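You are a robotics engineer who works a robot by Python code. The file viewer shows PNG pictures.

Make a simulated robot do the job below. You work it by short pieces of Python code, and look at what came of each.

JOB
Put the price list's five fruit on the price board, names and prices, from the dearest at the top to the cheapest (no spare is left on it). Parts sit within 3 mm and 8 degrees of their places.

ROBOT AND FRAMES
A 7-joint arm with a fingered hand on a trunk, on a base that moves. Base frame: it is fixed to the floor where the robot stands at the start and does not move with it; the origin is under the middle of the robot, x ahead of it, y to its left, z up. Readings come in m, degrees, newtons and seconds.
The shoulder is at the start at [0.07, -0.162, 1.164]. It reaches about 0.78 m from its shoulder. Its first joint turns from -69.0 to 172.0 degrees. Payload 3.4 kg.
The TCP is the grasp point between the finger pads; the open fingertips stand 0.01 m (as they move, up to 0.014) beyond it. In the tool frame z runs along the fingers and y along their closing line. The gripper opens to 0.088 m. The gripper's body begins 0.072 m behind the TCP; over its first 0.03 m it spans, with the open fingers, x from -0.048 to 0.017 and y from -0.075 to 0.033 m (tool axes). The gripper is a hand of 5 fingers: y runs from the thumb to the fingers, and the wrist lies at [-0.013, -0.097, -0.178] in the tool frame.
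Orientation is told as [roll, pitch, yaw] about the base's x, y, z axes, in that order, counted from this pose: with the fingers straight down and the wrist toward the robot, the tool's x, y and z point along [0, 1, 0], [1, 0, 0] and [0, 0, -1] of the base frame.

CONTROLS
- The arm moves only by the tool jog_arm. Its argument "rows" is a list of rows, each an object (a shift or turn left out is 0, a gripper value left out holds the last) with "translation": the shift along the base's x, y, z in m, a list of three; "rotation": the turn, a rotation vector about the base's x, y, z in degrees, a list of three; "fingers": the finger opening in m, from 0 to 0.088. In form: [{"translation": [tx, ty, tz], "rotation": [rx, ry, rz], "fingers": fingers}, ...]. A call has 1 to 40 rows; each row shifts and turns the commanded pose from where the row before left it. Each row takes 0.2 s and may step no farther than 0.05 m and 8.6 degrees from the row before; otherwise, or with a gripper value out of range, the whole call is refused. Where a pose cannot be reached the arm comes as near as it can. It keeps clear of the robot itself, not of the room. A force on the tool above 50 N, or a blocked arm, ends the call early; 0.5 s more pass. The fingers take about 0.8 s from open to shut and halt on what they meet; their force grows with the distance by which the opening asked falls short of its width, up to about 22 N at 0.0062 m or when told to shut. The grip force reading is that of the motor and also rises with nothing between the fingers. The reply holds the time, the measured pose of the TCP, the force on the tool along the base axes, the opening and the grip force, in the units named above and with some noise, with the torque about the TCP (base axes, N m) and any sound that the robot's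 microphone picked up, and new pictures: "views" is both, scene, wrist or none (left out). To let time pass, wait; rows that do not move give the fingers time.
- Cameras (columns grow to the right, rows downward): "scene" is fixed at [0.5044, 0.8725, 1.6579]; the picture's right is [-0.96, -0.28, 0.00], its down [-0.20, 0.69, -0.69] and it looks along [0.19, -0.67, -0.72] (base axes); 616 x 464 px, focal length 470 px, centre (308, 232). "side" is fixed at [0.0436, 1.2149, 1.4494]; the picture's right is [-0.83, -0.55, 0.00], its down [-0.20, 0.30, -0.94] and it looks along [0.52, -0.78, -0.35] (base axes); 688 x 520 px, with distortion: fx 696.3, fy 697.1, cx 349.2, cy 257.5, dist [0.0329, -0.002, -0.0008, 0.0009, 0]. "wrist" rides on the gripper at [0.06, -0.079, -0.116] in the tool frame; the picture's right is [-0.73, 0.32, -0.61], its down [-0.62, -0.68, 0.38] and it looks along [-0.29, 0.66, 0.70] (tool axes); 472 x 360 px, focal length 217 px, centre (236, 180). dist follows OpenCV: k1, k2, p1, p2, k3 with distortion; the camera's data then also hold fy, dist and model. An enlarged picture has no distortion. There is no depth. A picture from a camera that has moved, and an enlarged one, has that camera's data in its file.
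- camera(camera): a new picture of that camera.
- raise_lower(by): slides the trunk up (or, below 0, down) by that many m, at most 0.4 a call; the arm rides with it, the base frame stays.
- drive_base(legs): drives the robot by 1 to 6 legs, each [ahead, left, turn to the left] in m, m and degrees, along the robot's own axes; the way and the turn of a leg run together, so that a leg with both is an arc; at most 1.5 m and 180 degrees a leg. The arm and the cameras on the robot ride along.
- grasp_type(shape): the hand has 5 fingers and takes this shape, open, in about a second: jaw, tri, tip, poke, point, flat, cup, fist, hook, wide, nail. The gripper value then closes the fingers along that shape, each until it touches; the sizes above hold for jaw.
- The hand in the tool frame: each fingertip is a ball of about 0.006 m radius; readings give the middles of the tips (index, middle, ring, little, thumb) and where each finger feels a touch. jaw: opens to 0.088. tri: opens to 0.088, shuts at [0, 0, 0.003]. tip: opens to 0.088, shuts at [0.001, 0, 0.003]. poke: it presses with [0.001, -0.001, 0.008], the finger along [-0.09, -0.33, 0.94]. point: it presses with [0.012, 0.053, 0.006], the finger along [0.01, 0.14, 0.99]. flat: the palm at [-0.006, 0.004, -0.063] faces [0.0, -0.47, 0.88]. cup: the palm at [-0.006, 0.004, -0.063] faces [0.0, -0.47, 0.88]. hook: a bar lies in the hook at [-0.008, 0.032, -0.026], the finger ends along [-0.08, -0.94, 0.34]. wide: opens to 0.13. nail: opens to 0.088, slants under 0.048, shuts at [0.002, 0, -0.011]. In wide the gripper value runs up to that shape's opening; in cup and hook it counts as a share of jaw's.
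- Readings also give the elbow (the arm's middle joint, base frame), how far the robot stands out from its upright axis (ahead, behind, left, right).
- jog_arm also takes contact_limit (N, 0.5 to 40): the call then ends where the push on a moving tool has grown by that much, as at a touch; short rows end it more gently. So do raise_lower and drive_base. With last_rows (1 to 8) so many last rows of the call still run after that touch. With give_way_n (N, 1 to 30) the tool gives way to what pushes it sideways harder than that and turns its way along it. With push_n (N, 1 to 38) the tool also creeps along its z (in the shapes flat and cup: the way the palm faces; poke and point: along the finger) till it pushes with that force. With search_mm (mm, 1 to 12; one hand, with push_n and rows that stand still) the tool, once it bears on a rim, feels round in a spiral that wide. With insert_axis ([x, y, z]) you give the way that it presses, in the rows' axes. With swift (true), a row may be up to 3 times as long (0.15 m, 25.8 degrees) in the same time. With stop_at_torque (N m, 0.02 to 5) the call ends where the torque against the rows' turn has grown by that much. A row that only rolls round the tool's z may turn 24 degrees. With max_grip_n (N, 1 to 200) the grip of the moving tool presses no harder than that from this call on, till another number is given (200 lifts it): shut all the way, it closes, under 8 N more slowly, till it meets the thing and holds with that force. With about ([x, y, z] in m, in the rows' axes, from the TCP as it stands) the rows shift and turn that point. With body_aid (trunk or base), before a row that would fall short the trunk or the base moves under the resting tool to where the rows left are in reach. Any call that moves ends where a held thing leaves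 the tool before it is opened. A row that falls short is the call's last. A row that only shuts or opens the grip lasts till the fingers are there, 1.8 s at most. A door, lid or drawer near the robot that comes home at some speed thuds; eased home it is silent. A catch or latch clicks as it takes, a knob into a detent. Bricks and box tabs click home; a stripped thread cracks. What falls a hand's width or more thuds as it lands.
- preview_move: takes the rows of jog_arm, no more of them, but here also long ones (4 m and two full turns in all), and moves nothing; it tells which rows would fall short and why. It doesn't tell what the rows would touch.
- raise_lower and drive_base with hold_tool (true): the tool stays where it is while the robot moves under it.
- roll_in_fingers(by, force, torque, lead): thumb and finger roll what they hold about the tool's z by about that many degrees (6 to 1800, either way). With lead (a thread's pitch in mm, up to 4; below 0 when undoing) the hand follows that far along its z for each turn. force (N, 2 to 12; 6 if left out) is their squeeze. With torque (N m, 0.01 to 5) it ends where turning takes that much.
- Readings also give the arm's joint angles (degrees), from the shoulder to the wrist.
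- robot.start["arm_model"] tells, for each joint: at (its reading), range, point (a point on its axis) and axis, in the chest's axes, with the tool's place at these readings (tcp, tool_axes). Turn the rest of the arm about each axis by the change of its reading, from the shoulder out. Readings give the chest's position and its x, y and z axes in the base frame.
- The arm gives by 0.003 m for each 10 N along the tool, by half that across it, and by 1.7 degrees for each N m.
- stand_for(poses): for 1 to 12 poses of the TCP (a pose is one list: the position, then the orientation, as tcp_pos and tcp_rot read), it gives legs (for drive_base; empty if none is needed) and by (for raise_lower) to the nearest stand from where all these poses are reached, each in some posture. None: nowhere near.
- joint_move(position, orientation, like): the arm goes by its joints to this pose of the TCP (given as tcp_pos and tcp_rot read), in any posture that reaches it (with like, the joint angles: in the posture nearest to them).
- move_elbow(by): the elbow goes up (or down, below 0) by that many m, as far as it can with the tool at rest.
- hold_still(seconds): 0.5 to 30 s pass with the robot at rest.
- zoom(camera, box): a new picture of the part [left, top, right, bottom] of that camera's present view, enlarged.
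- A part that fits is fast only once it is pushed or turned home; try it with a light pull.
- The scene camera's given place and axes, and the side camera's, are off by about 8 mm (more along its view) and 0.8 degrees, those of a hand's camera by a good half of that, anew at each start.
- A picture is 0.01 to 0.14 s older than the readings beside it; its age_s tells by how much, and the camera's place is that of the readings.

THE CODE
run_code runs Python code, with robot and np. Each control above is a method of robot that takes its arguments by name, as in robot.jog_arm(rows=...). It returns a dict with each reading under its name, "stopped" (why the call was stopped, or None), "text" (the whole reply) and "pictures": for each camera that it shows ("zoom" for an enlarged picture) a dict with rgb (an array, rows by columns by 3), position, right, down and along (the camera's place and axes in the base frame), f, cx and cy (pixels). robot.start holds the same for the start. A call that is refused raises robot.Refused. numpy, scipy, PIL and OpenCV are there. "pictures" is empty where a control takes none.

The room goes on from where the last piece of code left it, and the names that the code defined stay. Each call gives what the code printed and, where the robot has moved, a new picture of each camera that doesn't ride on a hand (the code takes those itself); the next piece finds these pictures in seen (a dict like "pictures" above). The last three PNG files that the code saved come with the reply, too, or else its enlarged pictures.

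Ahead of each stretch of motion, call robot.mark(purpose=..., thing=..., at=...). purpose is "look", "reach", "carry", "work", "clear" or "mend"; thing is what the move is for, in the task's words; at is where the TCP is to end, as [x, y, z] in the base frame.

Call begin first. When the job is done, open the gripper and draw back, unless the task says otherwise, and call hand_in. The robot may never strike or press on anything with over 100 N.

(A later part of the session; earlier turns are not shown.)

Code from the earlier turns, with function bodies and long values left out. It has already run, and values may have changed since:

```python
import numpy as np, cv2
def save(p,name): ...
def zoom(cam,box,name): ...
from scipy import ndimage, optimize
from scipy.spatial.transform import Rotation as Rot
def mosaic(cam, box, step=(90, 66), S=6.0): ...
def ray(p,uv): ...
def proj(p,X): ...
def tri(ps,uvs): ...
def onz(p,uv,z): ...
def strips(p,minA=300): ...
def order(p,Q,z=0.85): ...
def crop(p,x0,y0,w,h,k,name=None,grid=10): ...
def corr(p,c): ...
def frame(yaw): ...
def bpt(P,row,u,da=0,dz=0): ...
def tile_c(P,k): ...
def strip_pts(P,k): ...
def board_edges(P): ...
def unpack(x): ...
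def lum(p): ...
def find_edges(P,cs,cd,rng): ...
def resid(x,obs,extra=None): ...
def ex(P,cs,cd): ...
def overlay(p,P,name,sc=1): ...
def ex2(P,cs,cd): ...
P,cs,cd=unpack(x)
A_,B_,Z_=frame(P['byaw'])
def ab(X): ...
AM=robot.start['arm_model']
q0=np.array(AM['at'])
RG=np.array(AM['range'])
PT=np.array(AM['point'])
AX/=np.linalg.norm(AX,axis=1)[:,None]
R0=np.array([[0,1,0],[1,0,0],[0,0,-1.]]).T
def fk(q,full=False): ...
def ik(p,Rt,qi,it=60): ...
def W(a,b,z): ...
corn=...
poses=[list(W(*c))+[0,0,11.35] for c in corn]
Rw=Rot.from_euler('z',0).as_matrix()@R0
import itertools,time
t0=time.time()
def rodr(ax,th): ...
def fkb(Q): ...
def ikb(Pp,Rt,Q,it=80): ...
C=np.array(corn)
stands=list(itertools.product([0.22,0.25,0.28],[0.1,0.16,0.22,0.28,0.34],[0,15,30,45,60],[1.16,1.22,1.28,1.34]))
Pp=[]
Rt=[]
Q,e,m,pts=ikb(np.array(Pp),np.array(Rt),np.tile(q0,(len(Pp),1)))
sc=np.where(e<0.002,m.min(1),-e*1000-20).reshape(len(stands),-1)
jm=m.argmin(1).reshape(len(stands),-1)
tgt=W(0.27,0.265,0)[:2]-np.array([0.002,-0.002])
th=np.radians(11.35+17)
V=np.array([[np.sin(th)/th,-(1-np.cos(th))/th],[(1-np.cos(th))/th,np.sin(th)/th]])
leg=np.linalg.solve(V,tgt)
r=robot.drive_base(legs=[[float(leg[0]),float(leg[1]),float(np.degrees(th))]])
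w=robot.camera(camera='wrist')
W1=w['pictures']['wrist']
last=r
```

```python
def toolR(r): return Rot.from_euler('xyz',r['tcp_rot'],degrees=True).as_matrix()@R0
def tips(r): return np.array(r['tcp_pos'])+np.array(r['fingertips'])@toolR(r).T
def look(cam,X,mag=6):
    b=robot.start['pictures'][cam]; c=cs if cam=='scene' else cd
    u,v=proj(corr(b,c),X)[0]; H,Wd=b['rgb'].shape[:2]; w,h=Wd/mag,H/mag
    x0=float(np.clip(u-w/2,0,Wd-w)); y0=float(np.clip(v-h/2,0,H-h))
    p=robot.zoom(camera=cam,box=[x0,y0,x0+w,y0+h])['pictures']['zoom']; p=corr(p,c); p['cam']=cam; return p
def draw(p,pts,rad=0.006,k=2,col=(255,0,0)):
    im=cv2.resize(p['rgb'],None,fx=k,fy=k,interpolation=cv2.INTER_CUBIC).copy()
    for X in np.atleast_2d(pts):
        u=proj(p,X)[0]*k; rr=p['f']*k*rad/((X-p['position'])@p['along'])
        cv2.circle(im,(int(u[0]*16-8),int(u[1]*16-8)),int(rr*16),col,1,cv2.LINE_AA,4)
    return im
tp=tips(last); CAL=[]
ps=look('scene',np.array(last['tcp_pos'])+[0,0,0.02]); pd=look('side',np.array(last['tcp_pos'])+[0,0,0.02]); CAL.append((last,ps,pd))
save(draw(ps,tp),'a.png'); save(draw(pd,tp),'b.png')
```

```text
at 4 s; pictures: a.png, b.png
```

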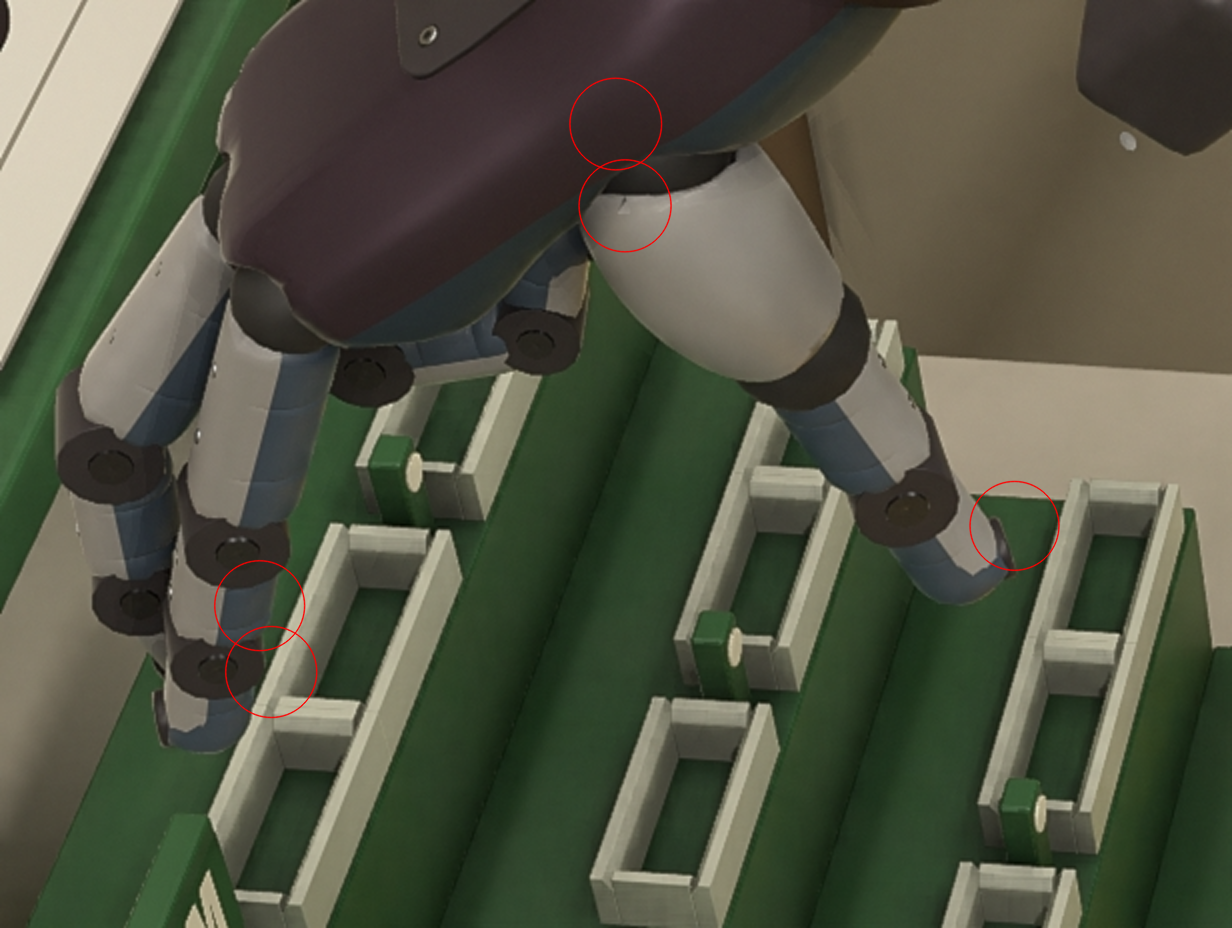

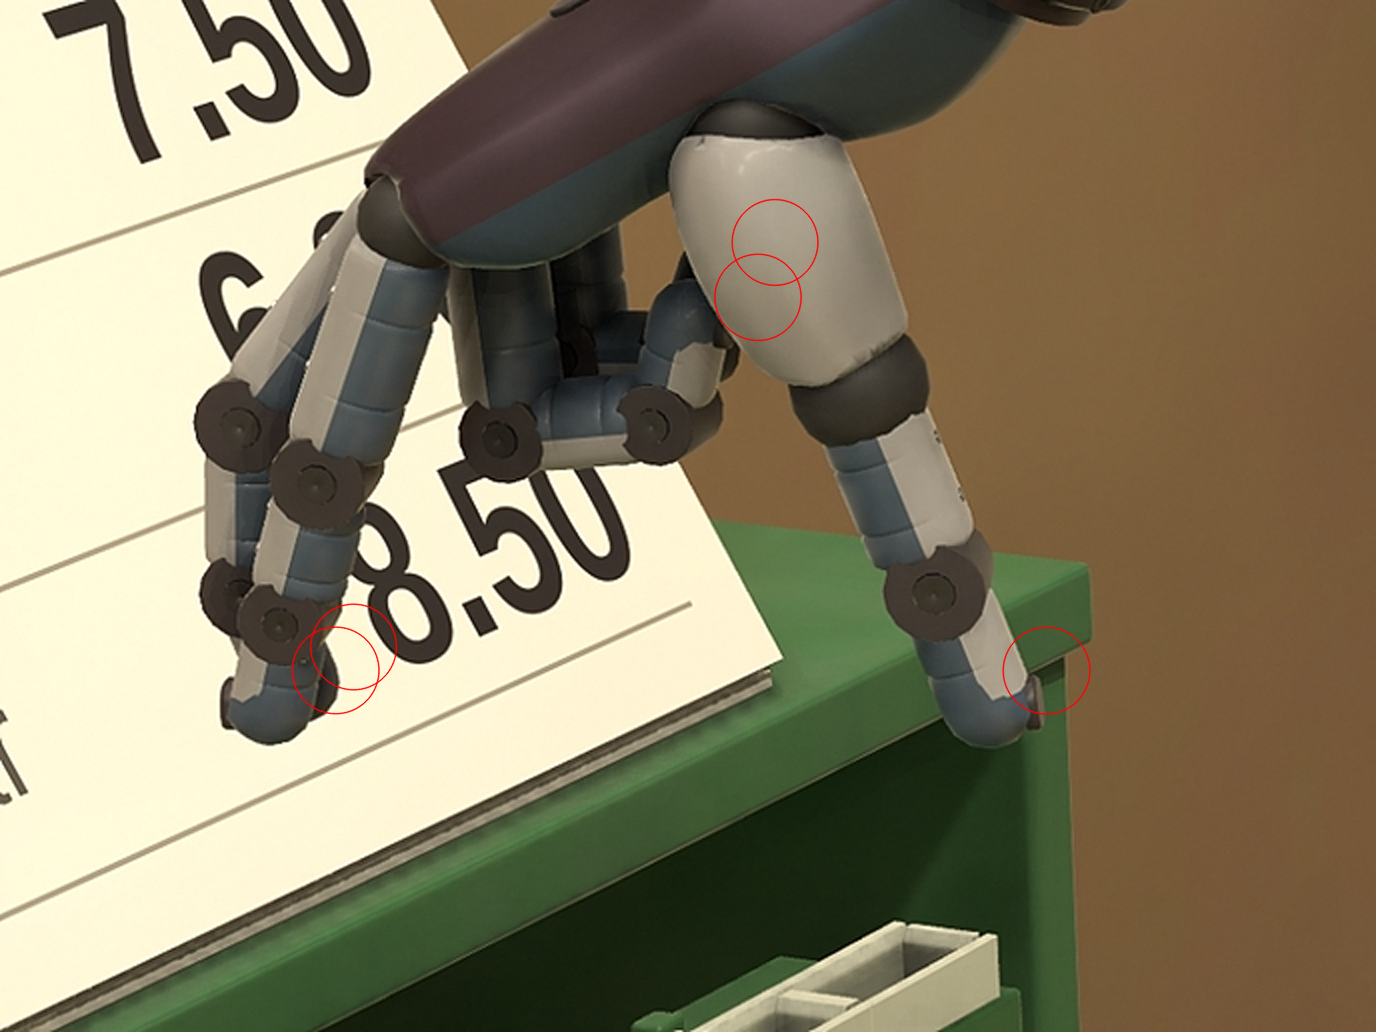

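```python
def t2(a,b): return tri([ps,pd],[np.array(a)/2,np.array(b)/2])
Xi,e1=t2((208,708),(272,700)); Xt,e2=t2((958,555),(985,697))
print(ab(Xi-tp[0]),e1,ab(Xt-tp[4]),e2)
off=((Xi-tp[0])+(Xt-tp[4]))/2
for nm,a,b in [('ringPIP',(368,373),(500,440)),('ringDIP',(535,342),(655,425)),('idxPIP',(238,552),(316,486)),('idxDIP',(217,668),(279,624)),('midPIP',(110,466),(238,427)),('thumbIP',(907,508),(934,593))]:
    X,e=t2(a,b); print(nm,(X-off-last['tcp_pos'])@toolR(last),e)
# wrist camera check
def wproj(p,P): 
    im=cv2.resize(p['rgb'],None,fx=3,fy=3,interpolation=cv2.INTER_CUBIC).copy()
    for e in board_edges(P):
        if e[2] in('back','fronttop','right','lefttop'):
            uv=(proj(p,np.array([e[3],e[4]])-off)*3-0.5)*16; cv2.line(im,tuple(uv[0].astype(int)),tuple(uv[1].astype(int)),(255,0,0),1,cv2.LINE_AA,4)
    return im
save(wproj(W1,P)[350:,:1000],'a.png')
```

```text
[ 0.0086  0.0032 -0.0044] 5.704556212654341e-05 [ 0.008   0.0027 -0.0038] 0.000365819191421217
ringPIP [-0.0193  0.022  -0.029 ] 0.000215667987878988
ringDIP [-0.0174 -0.0004 -0.0321] 9.409850641837438e-05
idxPIP [ 0.0134  0.0386 -0.0301] 0.00013636543502770648
idxDIP [ 0.0129  0.0454 -0.0103] 8.283165811351691e-05
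midPIP [-0.0017  0.0538 -0.0342] 0.00018113458009478038
thumbIP [ 0.007  -0.0449 -0.0158] 7.287630232894351e-05
at 4 s; pictures: a.png
```

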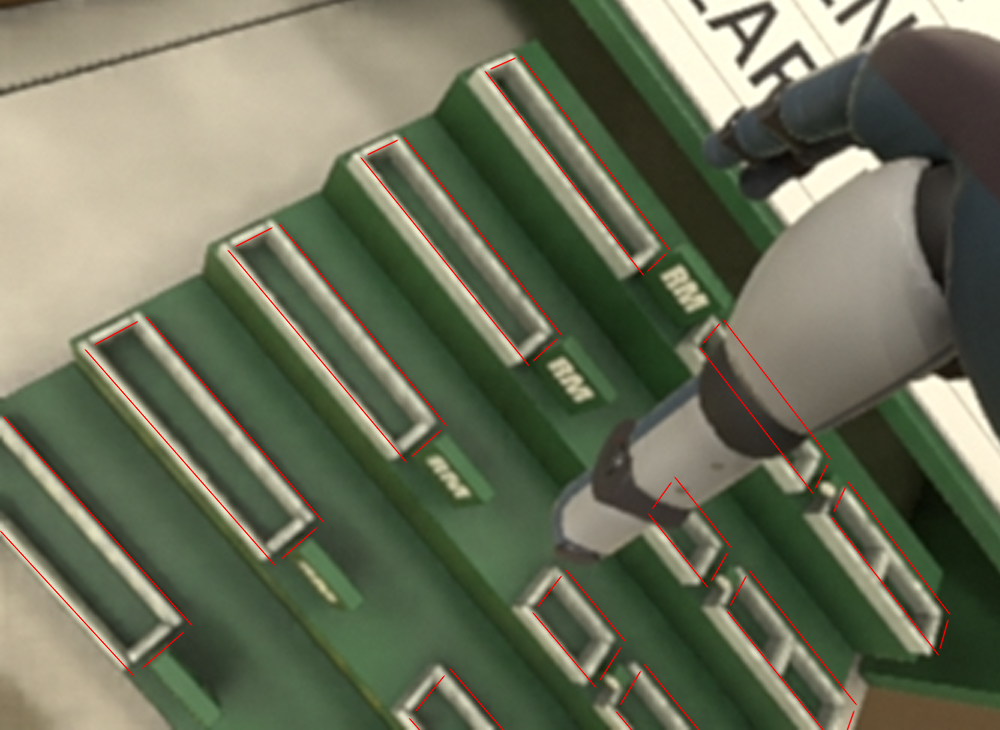

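```python
OFF=off.copy()
YAW=np.degrees(P['byaw'])
def RZ(y): return Rot.from_euler('z',y,degrees=True).as_matrix()
LOG=[]
def brief(r): 
    return 't %.1f ab %s rot %s F %s Tq %s w %.4f g %.1f q %s stop %s'%(r['t'],ab(np.array(r['tcp_pos'])),r['tcp_rot'],r['ft_force'],r['torque'],r['gripper_width'],r['grip_force'],np.round(r['joint angles']).astype(int),r['stopped'])
def smooth(pts,rad=0.02):
    pts=[np.array(p,float) for p in pts]; out=[pts[0]]
    for i in range(1,len(pts)-1):
        a,b,c=pts[i-1:i+2]; rr=rad[i-1] if hasattr(rad,'__len__') else rad
        la=np.linalg.norm(a-b); lc=np.linalg.norm(c-b)
        if la<1e-6 or lc<1e-6: continue
        p0=b+(a-b)/la*min(rr,la*(0.9 if i==1 else 0.5)); p1=b+(c-b)/lc*min(rr,lc*(0.9 if i==len(pts)-2 else 0.5))
        for s in np.linspace(0,1,12): out.append((1-s)**2*p0+2*s*(1-s)*b+s*s*p1)
    out.append(pts[-1]); return np.array(out)
def mkrows(pts,dR=None,fingers=None,v0=0.012,v1=0.008,vmax=0.042,rad=0.02,rspan=(0,1),fspan=(0,0.7),f0=None):
    C=smooth(pts,rad); s=np.r_[0,np.cumsum(np.linalg.norm(np.diff(C,axis=0),axis=1))]; L=s[-1]
    ss=np.linspace(0,L,400); acc=0.009
    v=np.minimum(vmax,np.minimum(np.sqrt(v0**2+2*acc*ss),np.sqrt(v1**2+2*acc*(L-ss))))
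    tt=np.r_[0,np.cumsum(np.diff(ss)/v[1:])]; n=max(1,int(np.ceil(tt[-1])))
    rv=np.zeros(3) if dR is None else np.degrees(Rot.from_matrix(dR).as_rotvec())
    n=max(n,int(np.ceil(np.linalg.norm(rv)/(rspan[1]-rspan[0])/6)))
    sk=np.interp(np.linspace(0,tt[-1],n+1),tt,ss); Pk=np.array([np.interp(sk,s,C[:,j]) for j in range(3)]).T
    fr=np.clip((np.linspace(0,1,n+1)-rspan[0])/(rspan[1]-rspan[0]),0,1); rows=[]
    ff=np.clip((np.linspace(0,1,n+1)-fspan[0])/(fspan[1]-fspan[0]),0,1)
    for i in range(n):
        row=dict(translation=[float(z) for z in Pk[i+1]-Pk[i]],rotation=[float(z) for z in rv*(fr[i+1]-fr[i])])
        if fingers is not None: row['fingers']=float(fingers if f0 is None else f0+(fingers-f0)*ff[i+1])
        rows.append(row)
    return rows
def jog(rows,**kw):
    global last
    last=robot.jog_arm(rows=rows,**kw); LOG.append(last); print(brief(last)); return last
def pos(): return np.array(last['tcp_pos'])
RT=RZ(YAW)@R0
g=tile_c(P,'OREN')-OFF
rows=mkrows([pos(),g+[0,0,0.09],g+[0,0,0.018]],RT@toolR(last).T,fingers=0.030,f0=0.086,rad=0.05,rspan=(0,0.8))
print(len(rows),robot.preview_move(rows=rows)['text'])
```

```text
10 every row is in reach
fingertips at the last pose, as now bent (base frame): [[0.691, 0.428, 0.926], [0.695, 0.414, 0.925], [0.643, 0.39, 0.974], [0.644, 0.38, 0.979], [0.595, 0.402, 0.927]]
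at 4 s; pictures: scene, side
```

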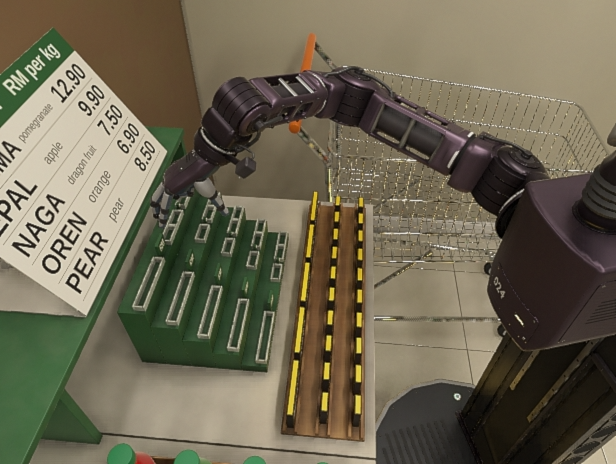

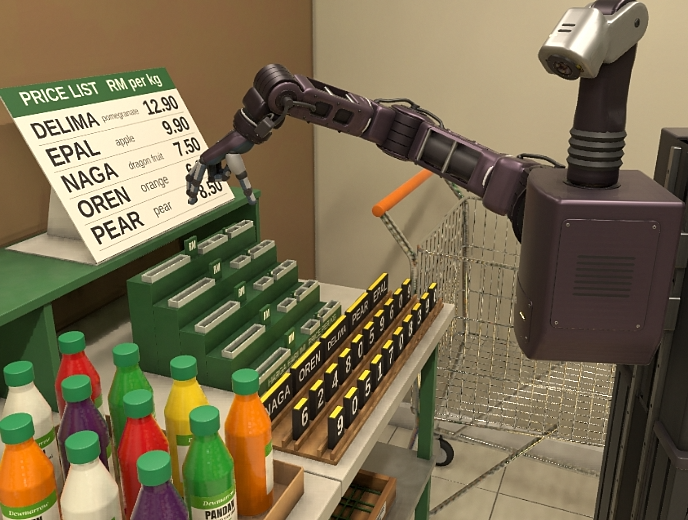

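```python
robot.mark(purpose='reach',thing='OREN name tile',at=[float(v) for v in g-[0,0,0.013]])
jog(rows); print(last['fingertips'], last['chest position'])
tp=tips(last)+OFF
ps=look('scene',pos()+OFF); pd=look('side',pos()+OFF); CAL.append((last,ps,pd))
save(draw(ps,tp[[0,1,4]]),'a.png'); save(draw(pd,tp[[0,1,4]]),'b.png')
```

```text
t 6.6 ab [0.711  0.2768 0.9269] rot [0.1, 0.0, 11.3] F [0.4, -0.2, -0.2] Tq [0.0, -0.01, 0.0] w 0.0310 g 0.1 q [ 113   35 -132  134 -131   76  -54] stop None
[[0.0069, 0.0213, 0.0029], [-0.0086, 0.0207, 0.0026], [-0.0207, -0.0064, -0.0457], [-0.0311, -0.0065, -0.052], [0.0001, -0.0208, 0.002]] [0.2086, 0.3094, 1.1635]
at 7 s; pictures: scene, side, a.png, b.png
```

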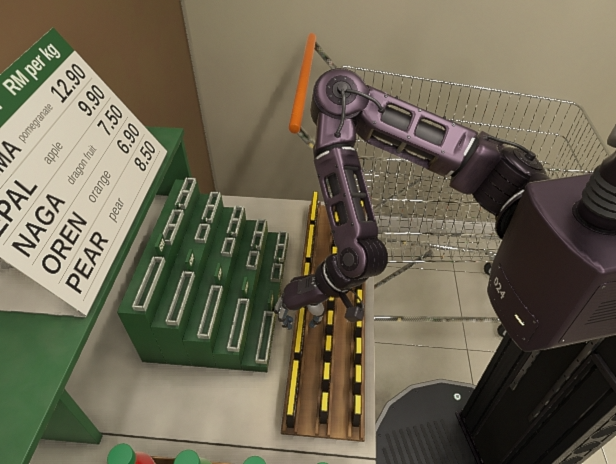

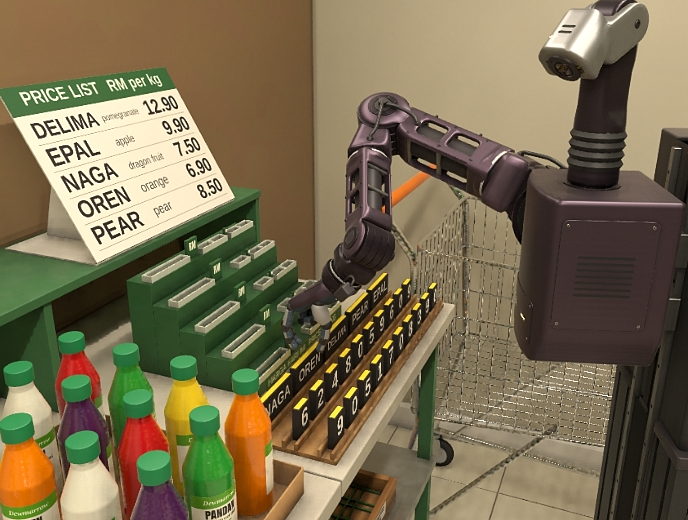

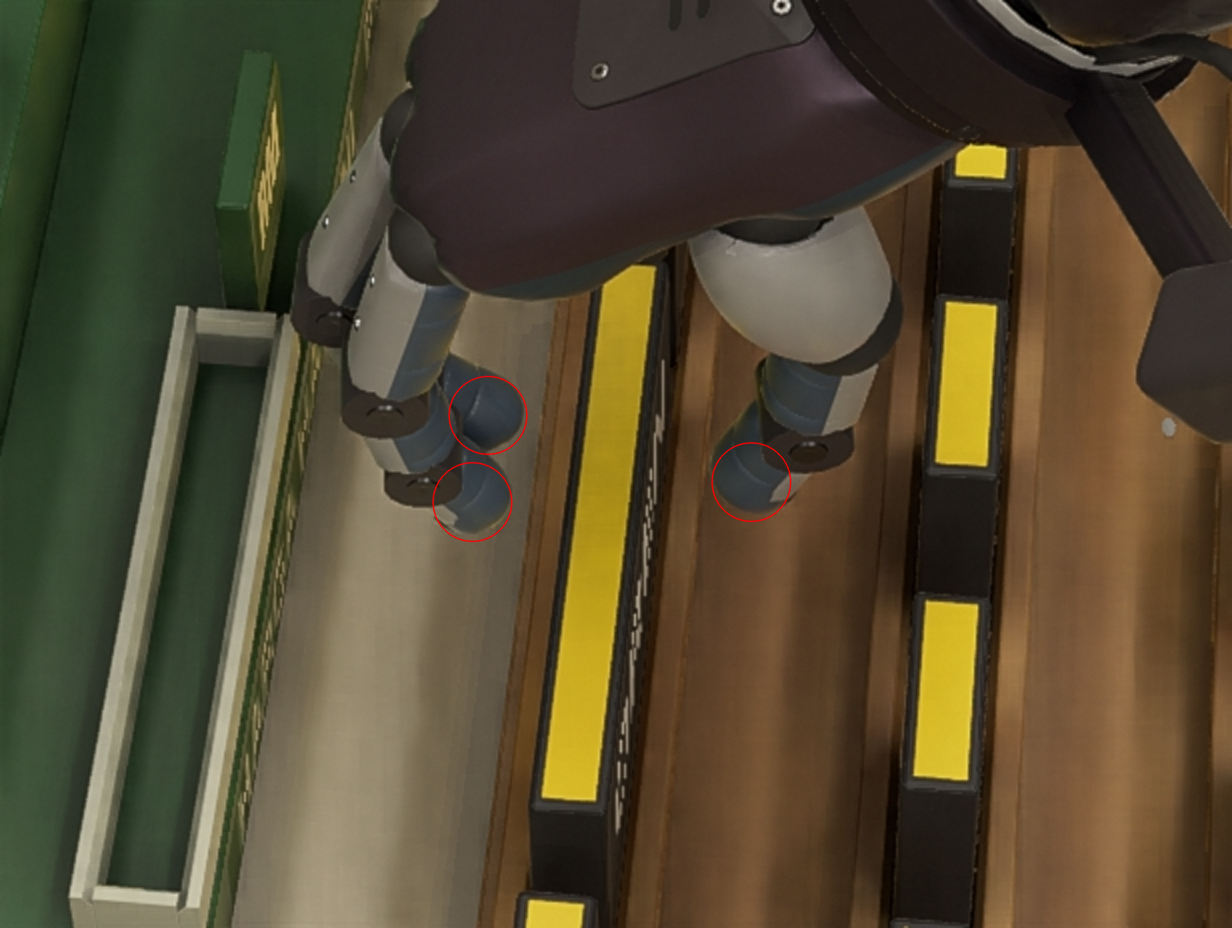

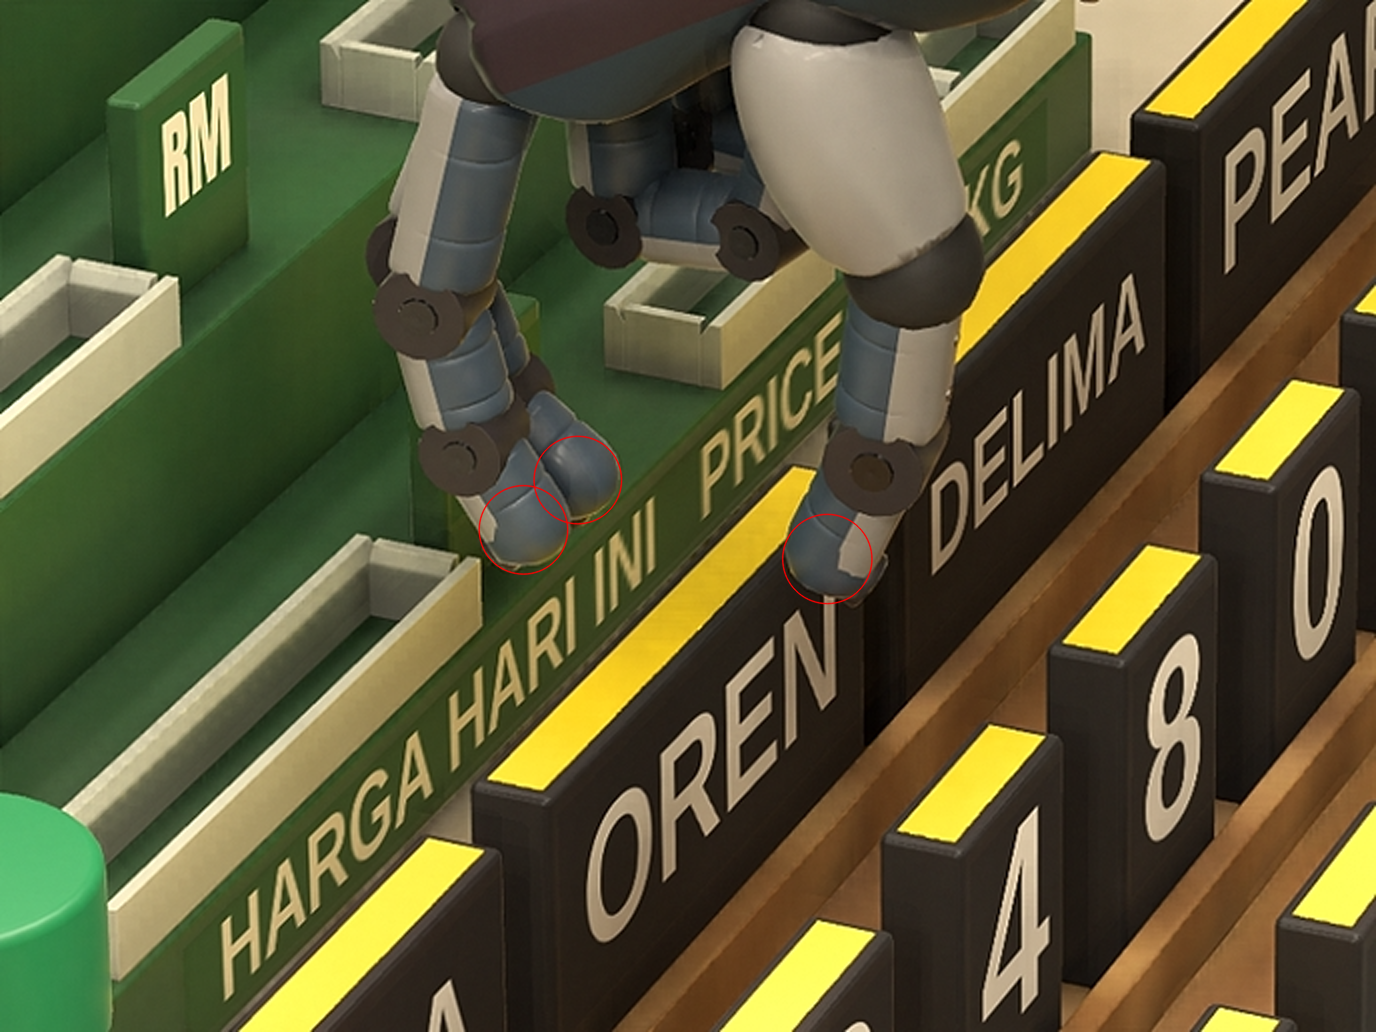

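```python
def wpose():
    p=robot.camera(camera='wrist')['pictures']['wrist']; return p
w=wpose(); print(ab(w['position']-toolR(last)@np.array([0.06,-0.079,-0.116])))
print(np.array(robot.start['pictures']['wrist']['position']-robot.start['tcp_pos'])@toolR(robot.start), (W1['position']-CAL[0][0]['tcp_pos'])@toolR(CAL[0][0]),(w['position']-pos())@toolR(last))
GD=0.013
tgt=g-[0,0,GD]
rows=mkrows([pos(),tgt+[0,0,0.015],tgt],v0=0.008,v1=0.006,rad=0.01)+[dict(fingers=0.0)]
jog(rows,max_grip_n=12); print(last['text']); print('target',ab(tgt))
tp=tips(last)+OFF
ps=look('scene',pos()+OFF-[0,0,0.01]); pd=look('side',pos()+OFF-[0,0,0.01]); CAL.append((last,ps,pd))
save(draw(ps,tp[[0,1,4]]),'a.png'); save(draw(pd,tp[[0,1,4]]),'b.png')
```

```text
[0.711  0.2767 0.9282]
[ 0.0593 -0.0785 -0.1161] [ 0.0604 -0.0792 -0.1159] [ 0.0598 -0.0789 -0.1173]
t 9.4 ab [0.7161 0.2767 0.8982] rot [0.1, 0.1, 11.3] F [0.5, -0.2, -0.3] Tq [-0.02, 0.03, 0.01] w 0.0090 g 11.5 q [ 108   34 -133  132 -136   75  -52] stop None
t: 9.4
tcp_pos: [0.6477, 0.4122, 0.8982]
tcp_rot: [0.1, 0.1, 11.3]
ft_force: [0.5, -0.2, -0.3]
torque: [-0.02, 0.03, 0.01]
gripper_width: 0.009
grip_force: 11.5
shape: tri
fingertips: [[0.007, 0.0081, 0.0024], [-0.0083, 0.0074, 0.0016], [-0.0208, -0.0058, -0.0497], [-0.03, -0.0073, -0.056], [-0.0001, -0.0123, 0.0025]]
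touch: [[0.0069, 0.0038, 0.0035], [-0.0075, 0.0035, 0.0022], -, -, [-0.0004, -0.0085, 0.0016]]
joint angles: [108.1, 34.1, -133.1, 132.0, -136.0, 75.2, -52.3]
elbow: [0.6475, 0.1888, 1.2267]
joints allow a turn about the tool's z of: [260.0, -60.0]
trunk travel left (down, up): [-0.65, 0.29]
robot x, y, heading: [0.2039, 0.309, 28.3]
stands out: [0.475, 0.261, 0.261, 0.393]
chest position: [0.2087, 0.3095, 1.1635]
chest axes: [[0.8794, 0.476, -0.0008], [-0.476, 0.8794, 0.0014], [0.0013, -0.0009, 1.0]]
target [0.7134 0.2769 0.8974]
at 9 s; pictures: scene, side, a.png, b.png
```

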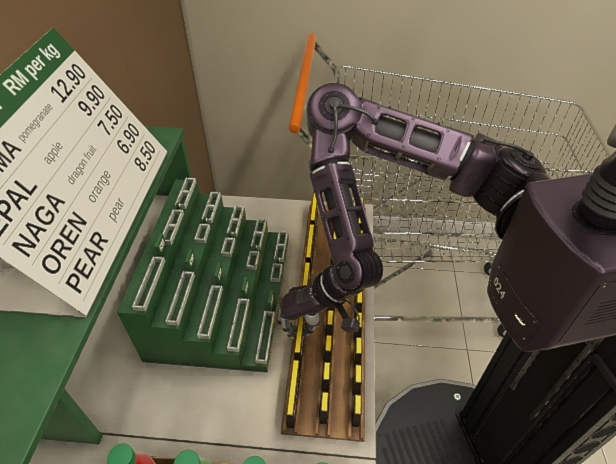

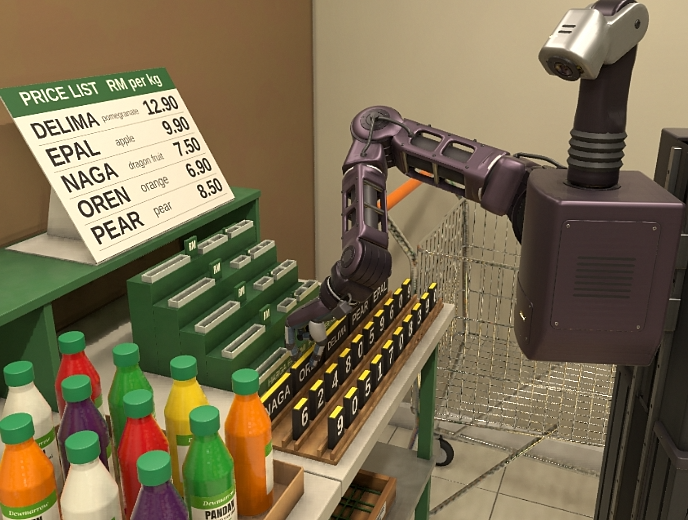

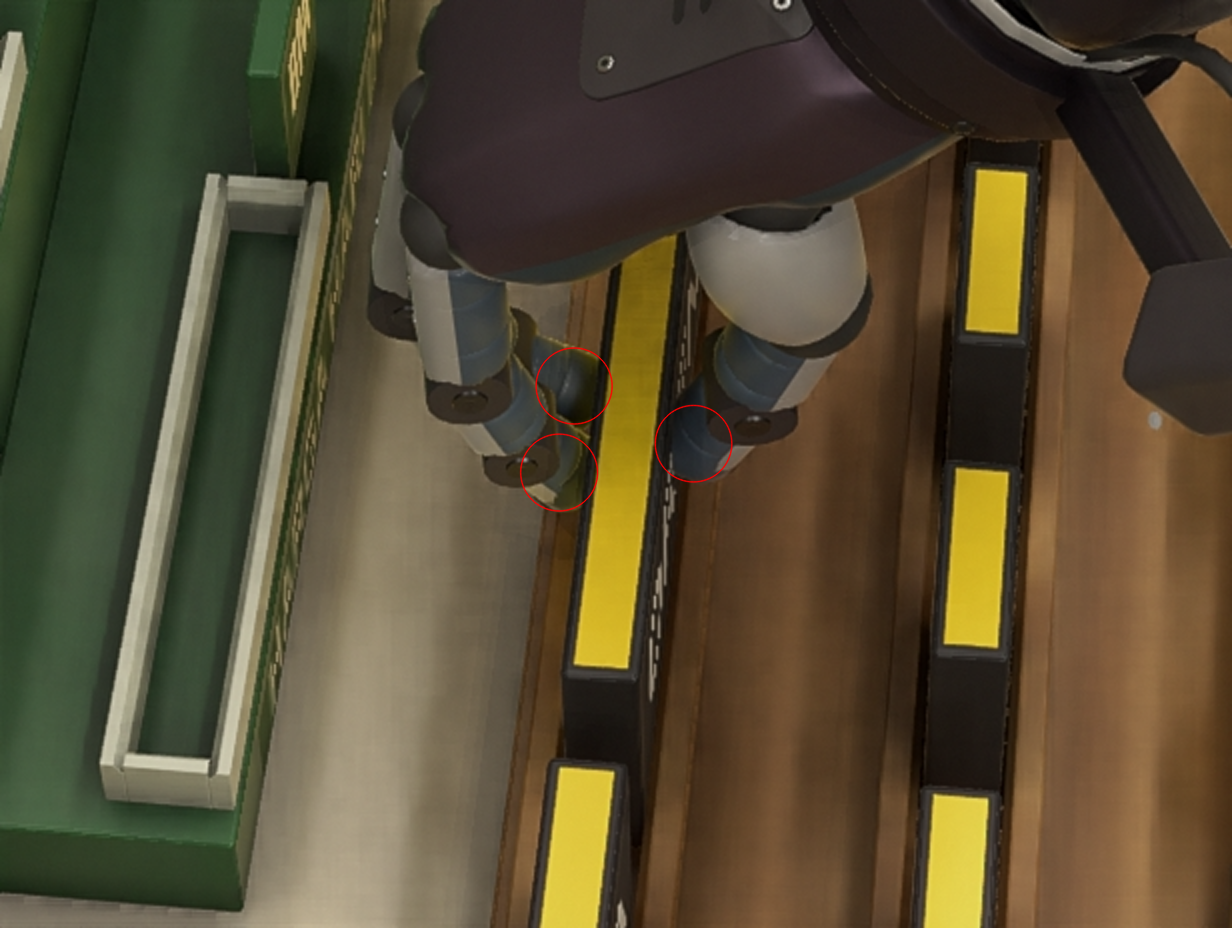

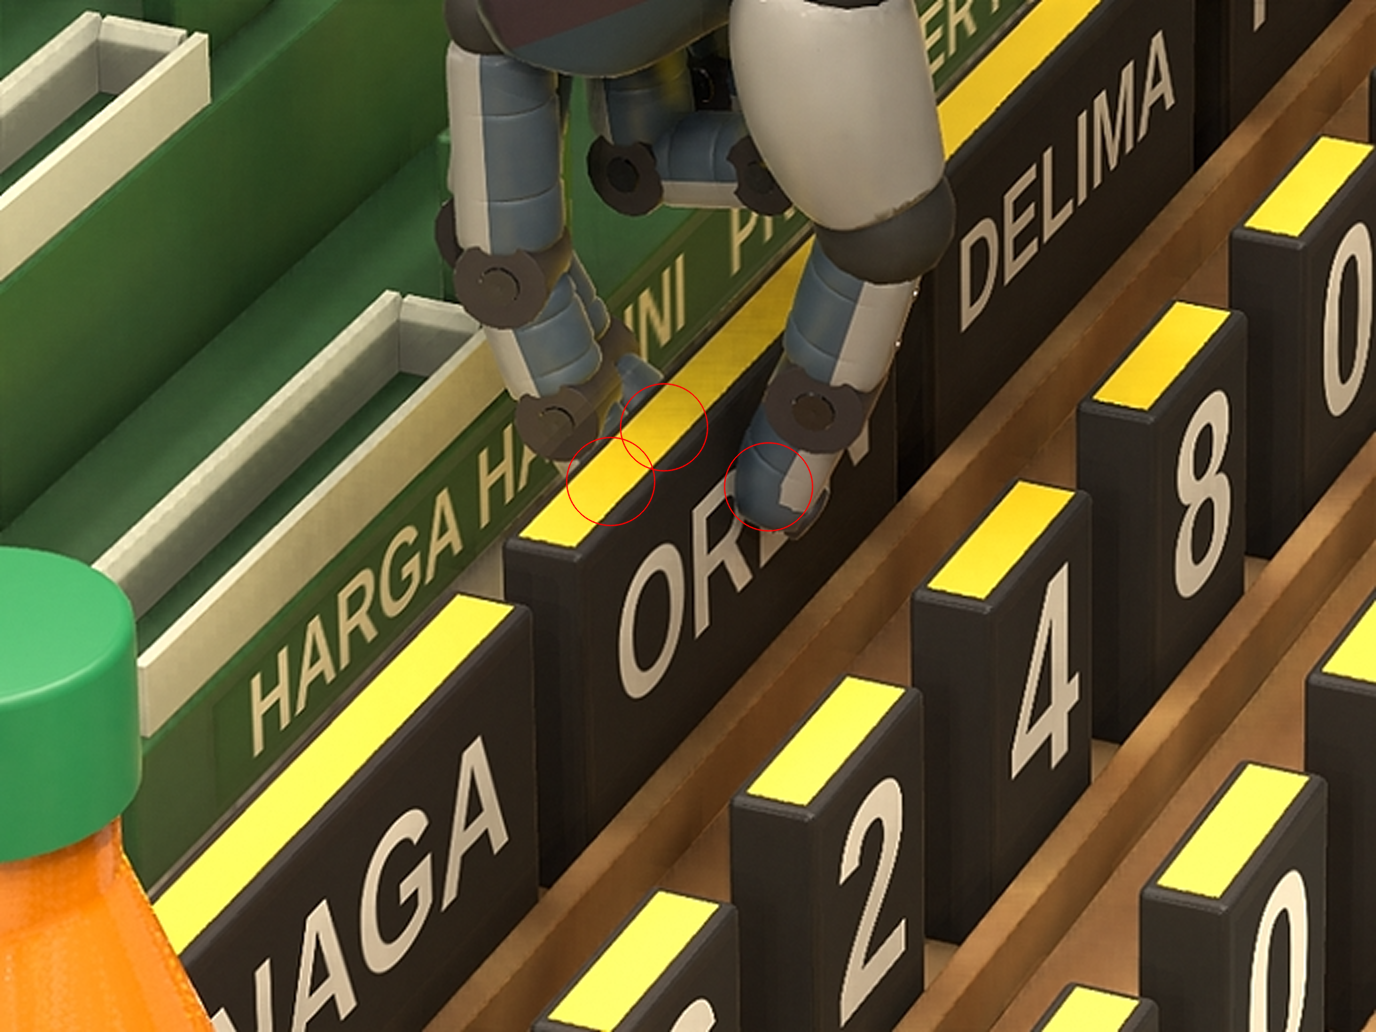

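```python
CMD=g-[0,0,GD]+(g+[0,0,0.018]-np.array(LOG[0]['tcp_pos'])); print(ab(CMD))
TH=0.0522
def go(pts,extra=(),kw={},**k):
    global CMD
    rows=mkrows([CMD]+list(pts),**k)+list(extra); r=jog(rows,**kw)
    CMD=CMD+np.sum([q.get('translation',[0,0,0]) for q in rows],axis=0)
    print('   n',len(rows),'meas-cmd mm',ab(pos()-CMD)*1000); return r
pk=bpt(P,0,0); d=pk+[0,0,0.004+TH]-tile_c(P,'OREN'); hov=CMD+d
robot.mark(purpose='carry',thing='OREN name tile',at=[float(v) for v in hov-[0,0,0.015]])
go([CMD+[0,0,0.045],hov+[0,0,0.016],hov],v0=0.008,v1=0.004,rad=0.022)
print(last['fingertips'])
ps=look('scene',pk+[0,0,0.025]); pd=look('side',pk+[0,0,0.025])
save(draw(ps,[]) if 0 else cv2.resize(ps['rgb'],None,fx=2,fy=2,interpolation=cv2.INTER_CUBIC),'a.png'); save(cv2.resize(pd['rgb'],None,fx=2,fy=2,interpolation=cv2.INTER_CUBIC),'b.png')
```

```text
[0.7159 0.2769 0.8988]
t 11.3 ab [0.7816 0.2763 0.9285] rot [0.0, 0.1, 11.3] F [-0.1, 1.0, -0.5] Tq [0.02, 0.02, 0.0] w 0.0070 g 11.9 q [ 112   37 -131  120 -128   66  -68] stop None
   n 6 meas-cmd mm [-0.255  -2.5832  0.6308]
[[0.0083, 0.0074, 0.0029], [-0.0073, 0.0078, 0.0036], [-0.0209, -0.0045, -0.0556], [-0.0309, -0.0053, -0.0593], [-0.0001, -0.0123, 0.0025]]
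at 11 s; pictures: scene, side, a.png, b.png
```

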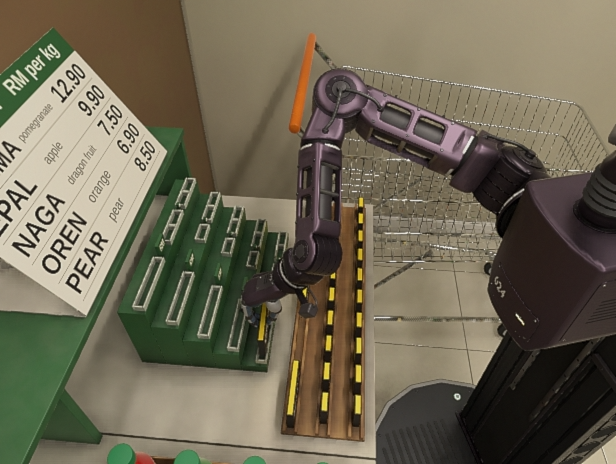

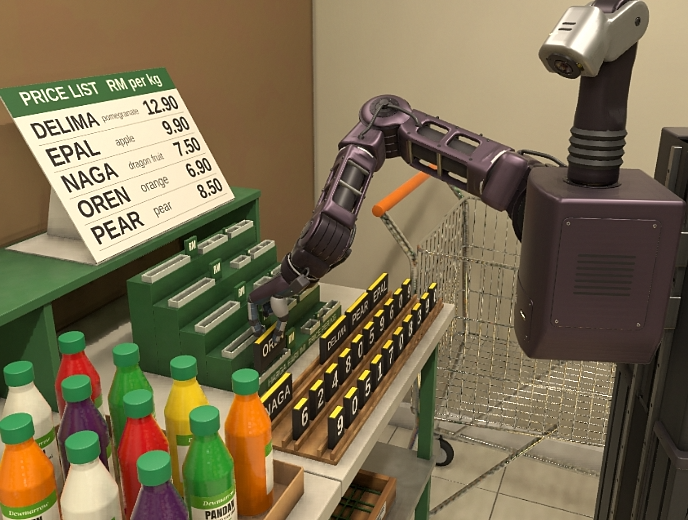

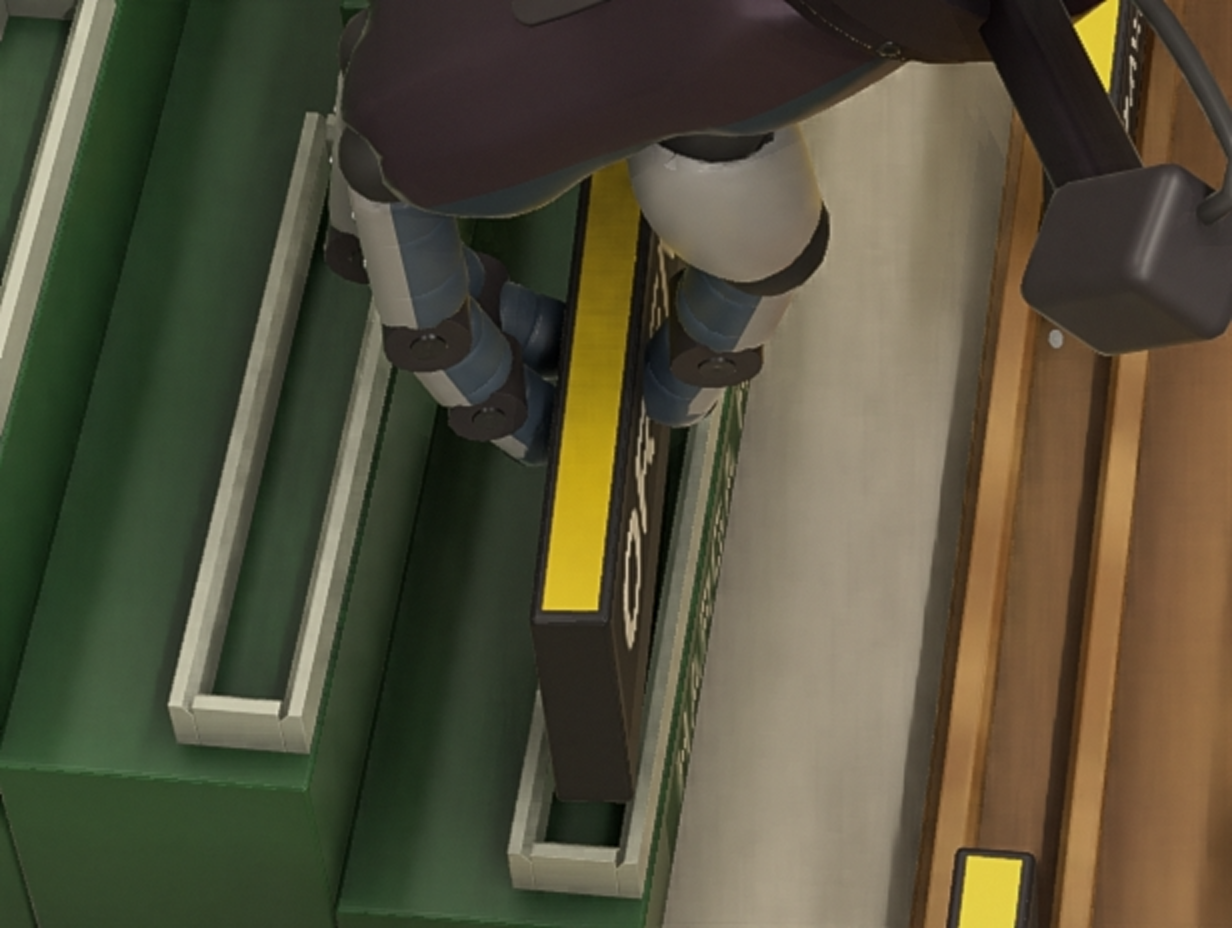

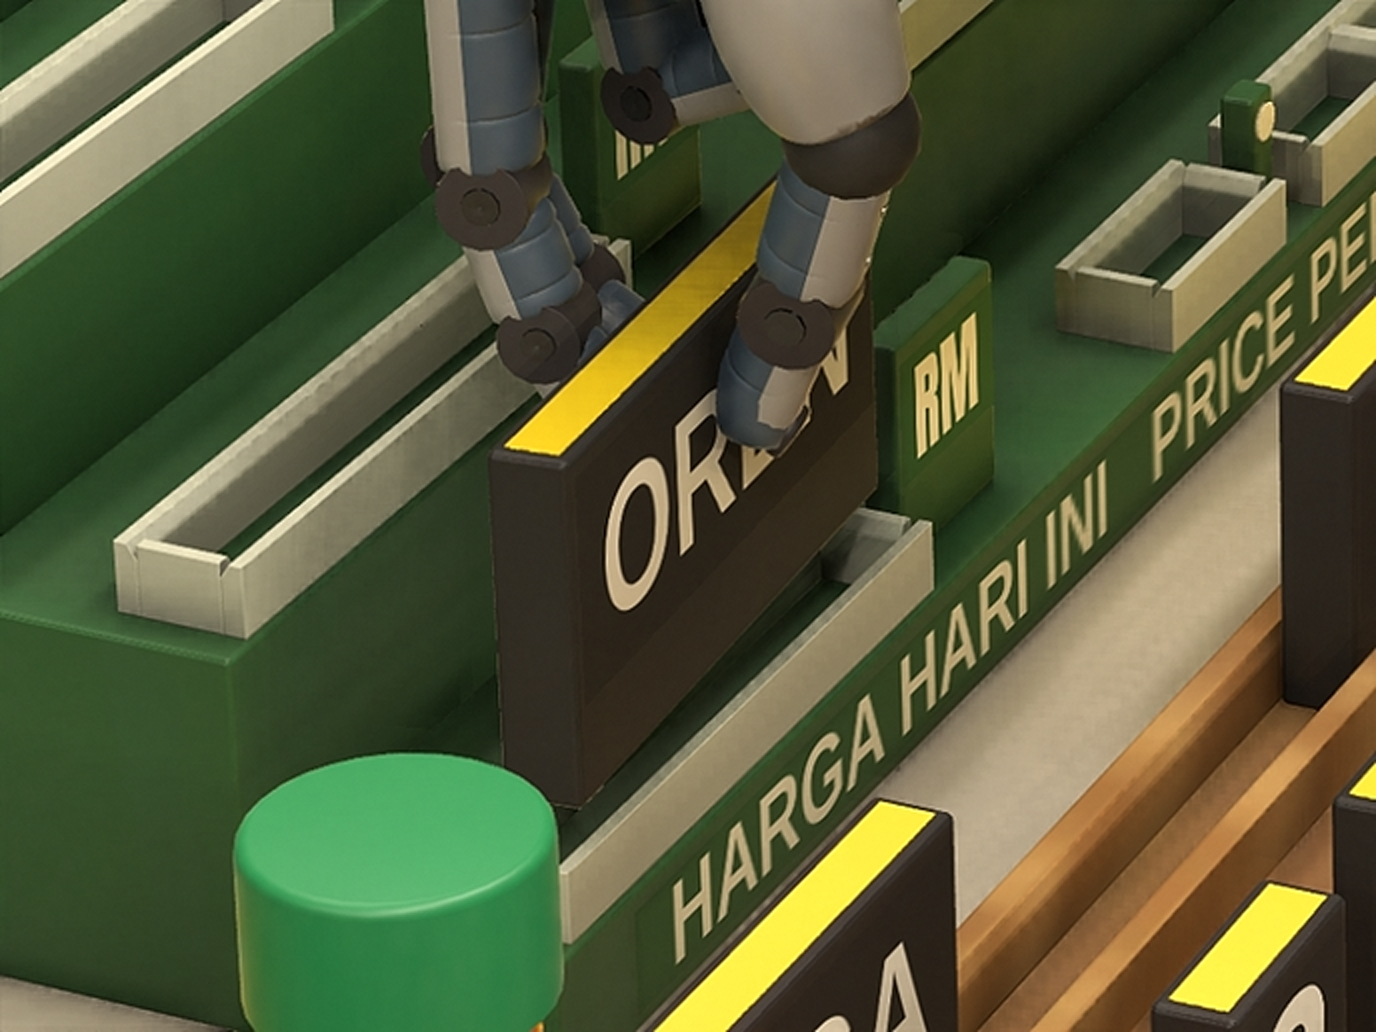

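```python
Mab=np.array([A_,B_,Z_]).T
def tile_edges(big,dims=None):
    ht,hl,H,r=dims or (0.006,0.05 if big else 0.017,0.052,0.001); sl=P['snl'] if big else P['sl']; sw=P['sw']; a=ht-r;b=hl-r
    Hs=H+0.0002
    return [('y',(sw,-sl,Hs),(sw,sl,Hs),0,10),('y',(-sw,-sl,Hs),(-sw,sl,Hs),0,10),('y',(-sw,sl,Hs),(sw,sl,Hs),0,6),('y',(-sw,-sl,Hs),(sw,-sl,Hs),0,4),
            ('s',(a,b,r),(a,b,H-r),r,12),('s',(-a,b,r),(a,b,r),r,6),('s',(-a,-b,r),(-a,b,r),r,14),('s',(-a,-b,r),(-a,-b,H-r),r,8)]
def tpose(x,pts): return (x[:3]+Rot.from_rotvec(x[3:6]).apply(np.asarray(pts,float)))@Mab.T
def samp(im,pts): return np.stack([ndimage.map_coordinates(im[...,c],[pts[:,1]-0.5,pts[:,0]-0.5],order=1,mode='nearest') for c in range(3)],1)
def tile_obs(p,x,big,rng):
    im=cv2.GaussianBlur(p['rgb'].astype(np.float32),(0,0),0.6); O=[]
    for ei,(kind,A,B,r,n) in enumerate(tile_edges(big)):
        X=tpose(x,[A,B]); uv=proj(p,X); t=uv[1]-uv[0]; t/=np.linalg.norm(t); nn=np.array([t[1],-t[0]])
        cen=proj(p,tpose(x,[(0,0,0.0522 if kind=='y' else 0.026)]))[0]
        if nn@(uv[0]-cen)<0: nn=-nn
        rp=r*p['f']/((X.mean(0)-p['position'])@p['along'])
        for s in np.linspace(0.1,0.9,n):
            o=uv[0]+(uv[1]-uv[0])*s+nn*rp; ts=np.arange(-rng-3,rng+3.01,0.25); pts=o+np.outer(ts,nn)
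            if pts.min()<2 or pts[:,0].max()>im.shape[1]-2 or pts[:,1].max()>im.shape[0]-2: continue
            v=samp(im,pts); k=8
            vi=v[:-2*k]; vo=v[2*k:]
            if kind=='y':
                Y=(v[:,0]+v[:,1])/2-v[:,2]; sc=(Y[:-2*k]-Y[2*k:])*(Y[:-2*k]>55)*(Y[2*k:]<35)*(vo.max(1)<110); sig=(v[:,0]+v[:,1])/2; thr=45
            else:
                dark=(vi.max(1)<85)&(vi[:,0]>=vi[:,1]-2)&(vi[:,0]-vi[:,2]<30)
                gi=vi[:,1]-vi[:,0]; go_=vo[:,1]-vo[:,0]
                sc=((go_-gi)*2+np.clip(vo.mean(1)-vi.mean(1),-10,60)*(vo.mean(1)>vi.mean(1)+18))*dark; thr=18; sig=None
            j=int(np.argmax(sc))
            if sc[j]<thr: continue
            lo=max(0,j-4); hi=min(len(ts),j+2*k+5); seg=v[lo:hi]
            if sig is None:
                dv=seg[-3:].mean(0)-seg[:3].mean(0); sg=seg@dv
            else: sg=-sig[lo:hi]
            gr=ndimage.gaussian_filter1d(np.gradient(sg),1.5); jj=int(np.argmax(gr[2:-2]))+2
            O.append((ei,pts[lo+jj],nn))
    return O
def fit_tile(cams,x0,big,rngs=(10,5,3,2.5),prior=(0.004,0.004,0.002,0.06,0.06,0.06),show=None):
    x=np.array(x0,float); E=tile_edges(big)
    for rng in rngs:
        OO=[tile_obs(p,x,big,rng) for p in cams]
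        def res(x):
            R=[(x-x0)/np.array(prior)]
            for p,O in zip(cams,OO):
                if not O: continue
                XA=tpose(x,[e[1] for e in E]); XB=tpose(x,[e[2] for e in E]); ua=proj(p,XA); ub=proj(p,XB)
                rp=np.array([e[3] for e in E])*p['f']/(((XA+XB)/2-p['position'])@p['along'])
                ei=np.array([o[0] for o in O]); pt=np.array([o[1] for o in O]); n0=np.array([o[2] for o in O])
                t=(ub-ua)[ei]; t/=np.linalg.norm(t,axis=1)[:,None]; n=np.c_[t[:,1],-t[:,0]]; n*=np.sign((n*n0).sum(1))[:,None]
                R.append((((pt-ua[ei])*n).sum(1)-rp[ei])/np.where(ei<4,0.4,0.6))
            return np.concatenate(R)
        r=optimize.least_squares(res,x,x_scale=[1e-3]*3+[0.02]*3,loss='cauchy',f_scale=max(1,rng/3)); x=r.x
    J=r.jac; sd=np.sqrt(np.diag(np.linalg.inv(J.T@J))); rr=r.fun[6:]
    if show:
        ims=[]
        for p,O in zip(cams,OO):
            k=3; im=cv2.resize(p['rgb'],None,fx=k,fy=k,interpolation=cv2.INTER_CUBIC).copy()
            ht,hl=0.006,0.05 if big else 0.017
            for A,B in [((ht,hl,0),(ht,hl,.052)),((-ht,hl,0),(ht,hl,0)),((-ht,-hl,0),(-ht,hl,0)),((-ht,-hl,0),(-ht,-hl,.052))]+[e[1:3] for e in E[:4]]:
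                uv=(proj(p,tpose(x,[A,B]))*k-0.5)*16; cv2.line(im,tuple(uv[0].astype(int)),tuple(uv[1].astype(int)),(255,0,0),1,cv2.LINE_AA,4)
            for o in O: cv2.circle(im,tuple((o[1]*k).astype(int)),2,(0,255,255),-1)
            c=(proj(p,tpose(x,[(0,0,0.022)]))[0]*k).astype(int); h=420 if big else 300; w=330 if big else 240
            im=cv2.copyMakeBorder(im,h,h,w,w,cv2.BORDER_CONSTANT); ims.append(im[c[1]:c[1]+2*h,c[0]:c[0]+2*w])
        save(np.hstack(ims),show)
    ed=[(ci,e,round(float(np.median(rr[sum(len(o) for o in OO[:ci]):][:len(O)][[o[0]==e for o in O]])),1),sum(o[0]==e for o in O)) for ci,O in enumerate(OO) for e in range(8) if any(o[0]==e for o in O)]
    return x,sd,int((abs(rr)<2).sum()),ed
x0=np.r_[ab(pk)+[0,0,0.004],0,0,0]
xt,sd,n,ed=fit_tile([ps,pd],x0,True,show='a.png'); print((xt[:3]-ab(pk))*1000,np.degrees(xt[3:]),sd[:3]*1000,np.degrees(sd[3:]),n,ed)
for i in range(3):
    w=wpose(); print(ab(w['position']-toolR(last)@np.array([0.06,-0.079,-0.116])))
print(ab(CMD))
```

```text
[ 0.2827 -2.2001  5.0329] [0.4022 0.3405 3.5528] [0.074  0.1062 0.065 ] [0.0772 0.0843 0.0643] 94 [(0, 0, -0.0, 9), (0, 1, -0.6, 8), (0, 2, -0.0, 6), (0, 4, -0.4, 11), (0, 5, 0.1, 5), (0, 6, 3.8, 11), (1, 0, 0.0, 10), (1, 1, 0.6, 7), (1, 2, 0.2, 6), (1, 4, -0.2, 12), (1, 5, -1.7, 1), (1, 6, -0.4, 12), (1, 7, 0.4, 6)]
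[0.7816 0.2762 0.9295]
[0.7816 0.2762 0.9295]
[0.7816 0.2762 0.9295]
[0.7819 0.2789 0.9279]
at 11 s; pictures: a.png
```

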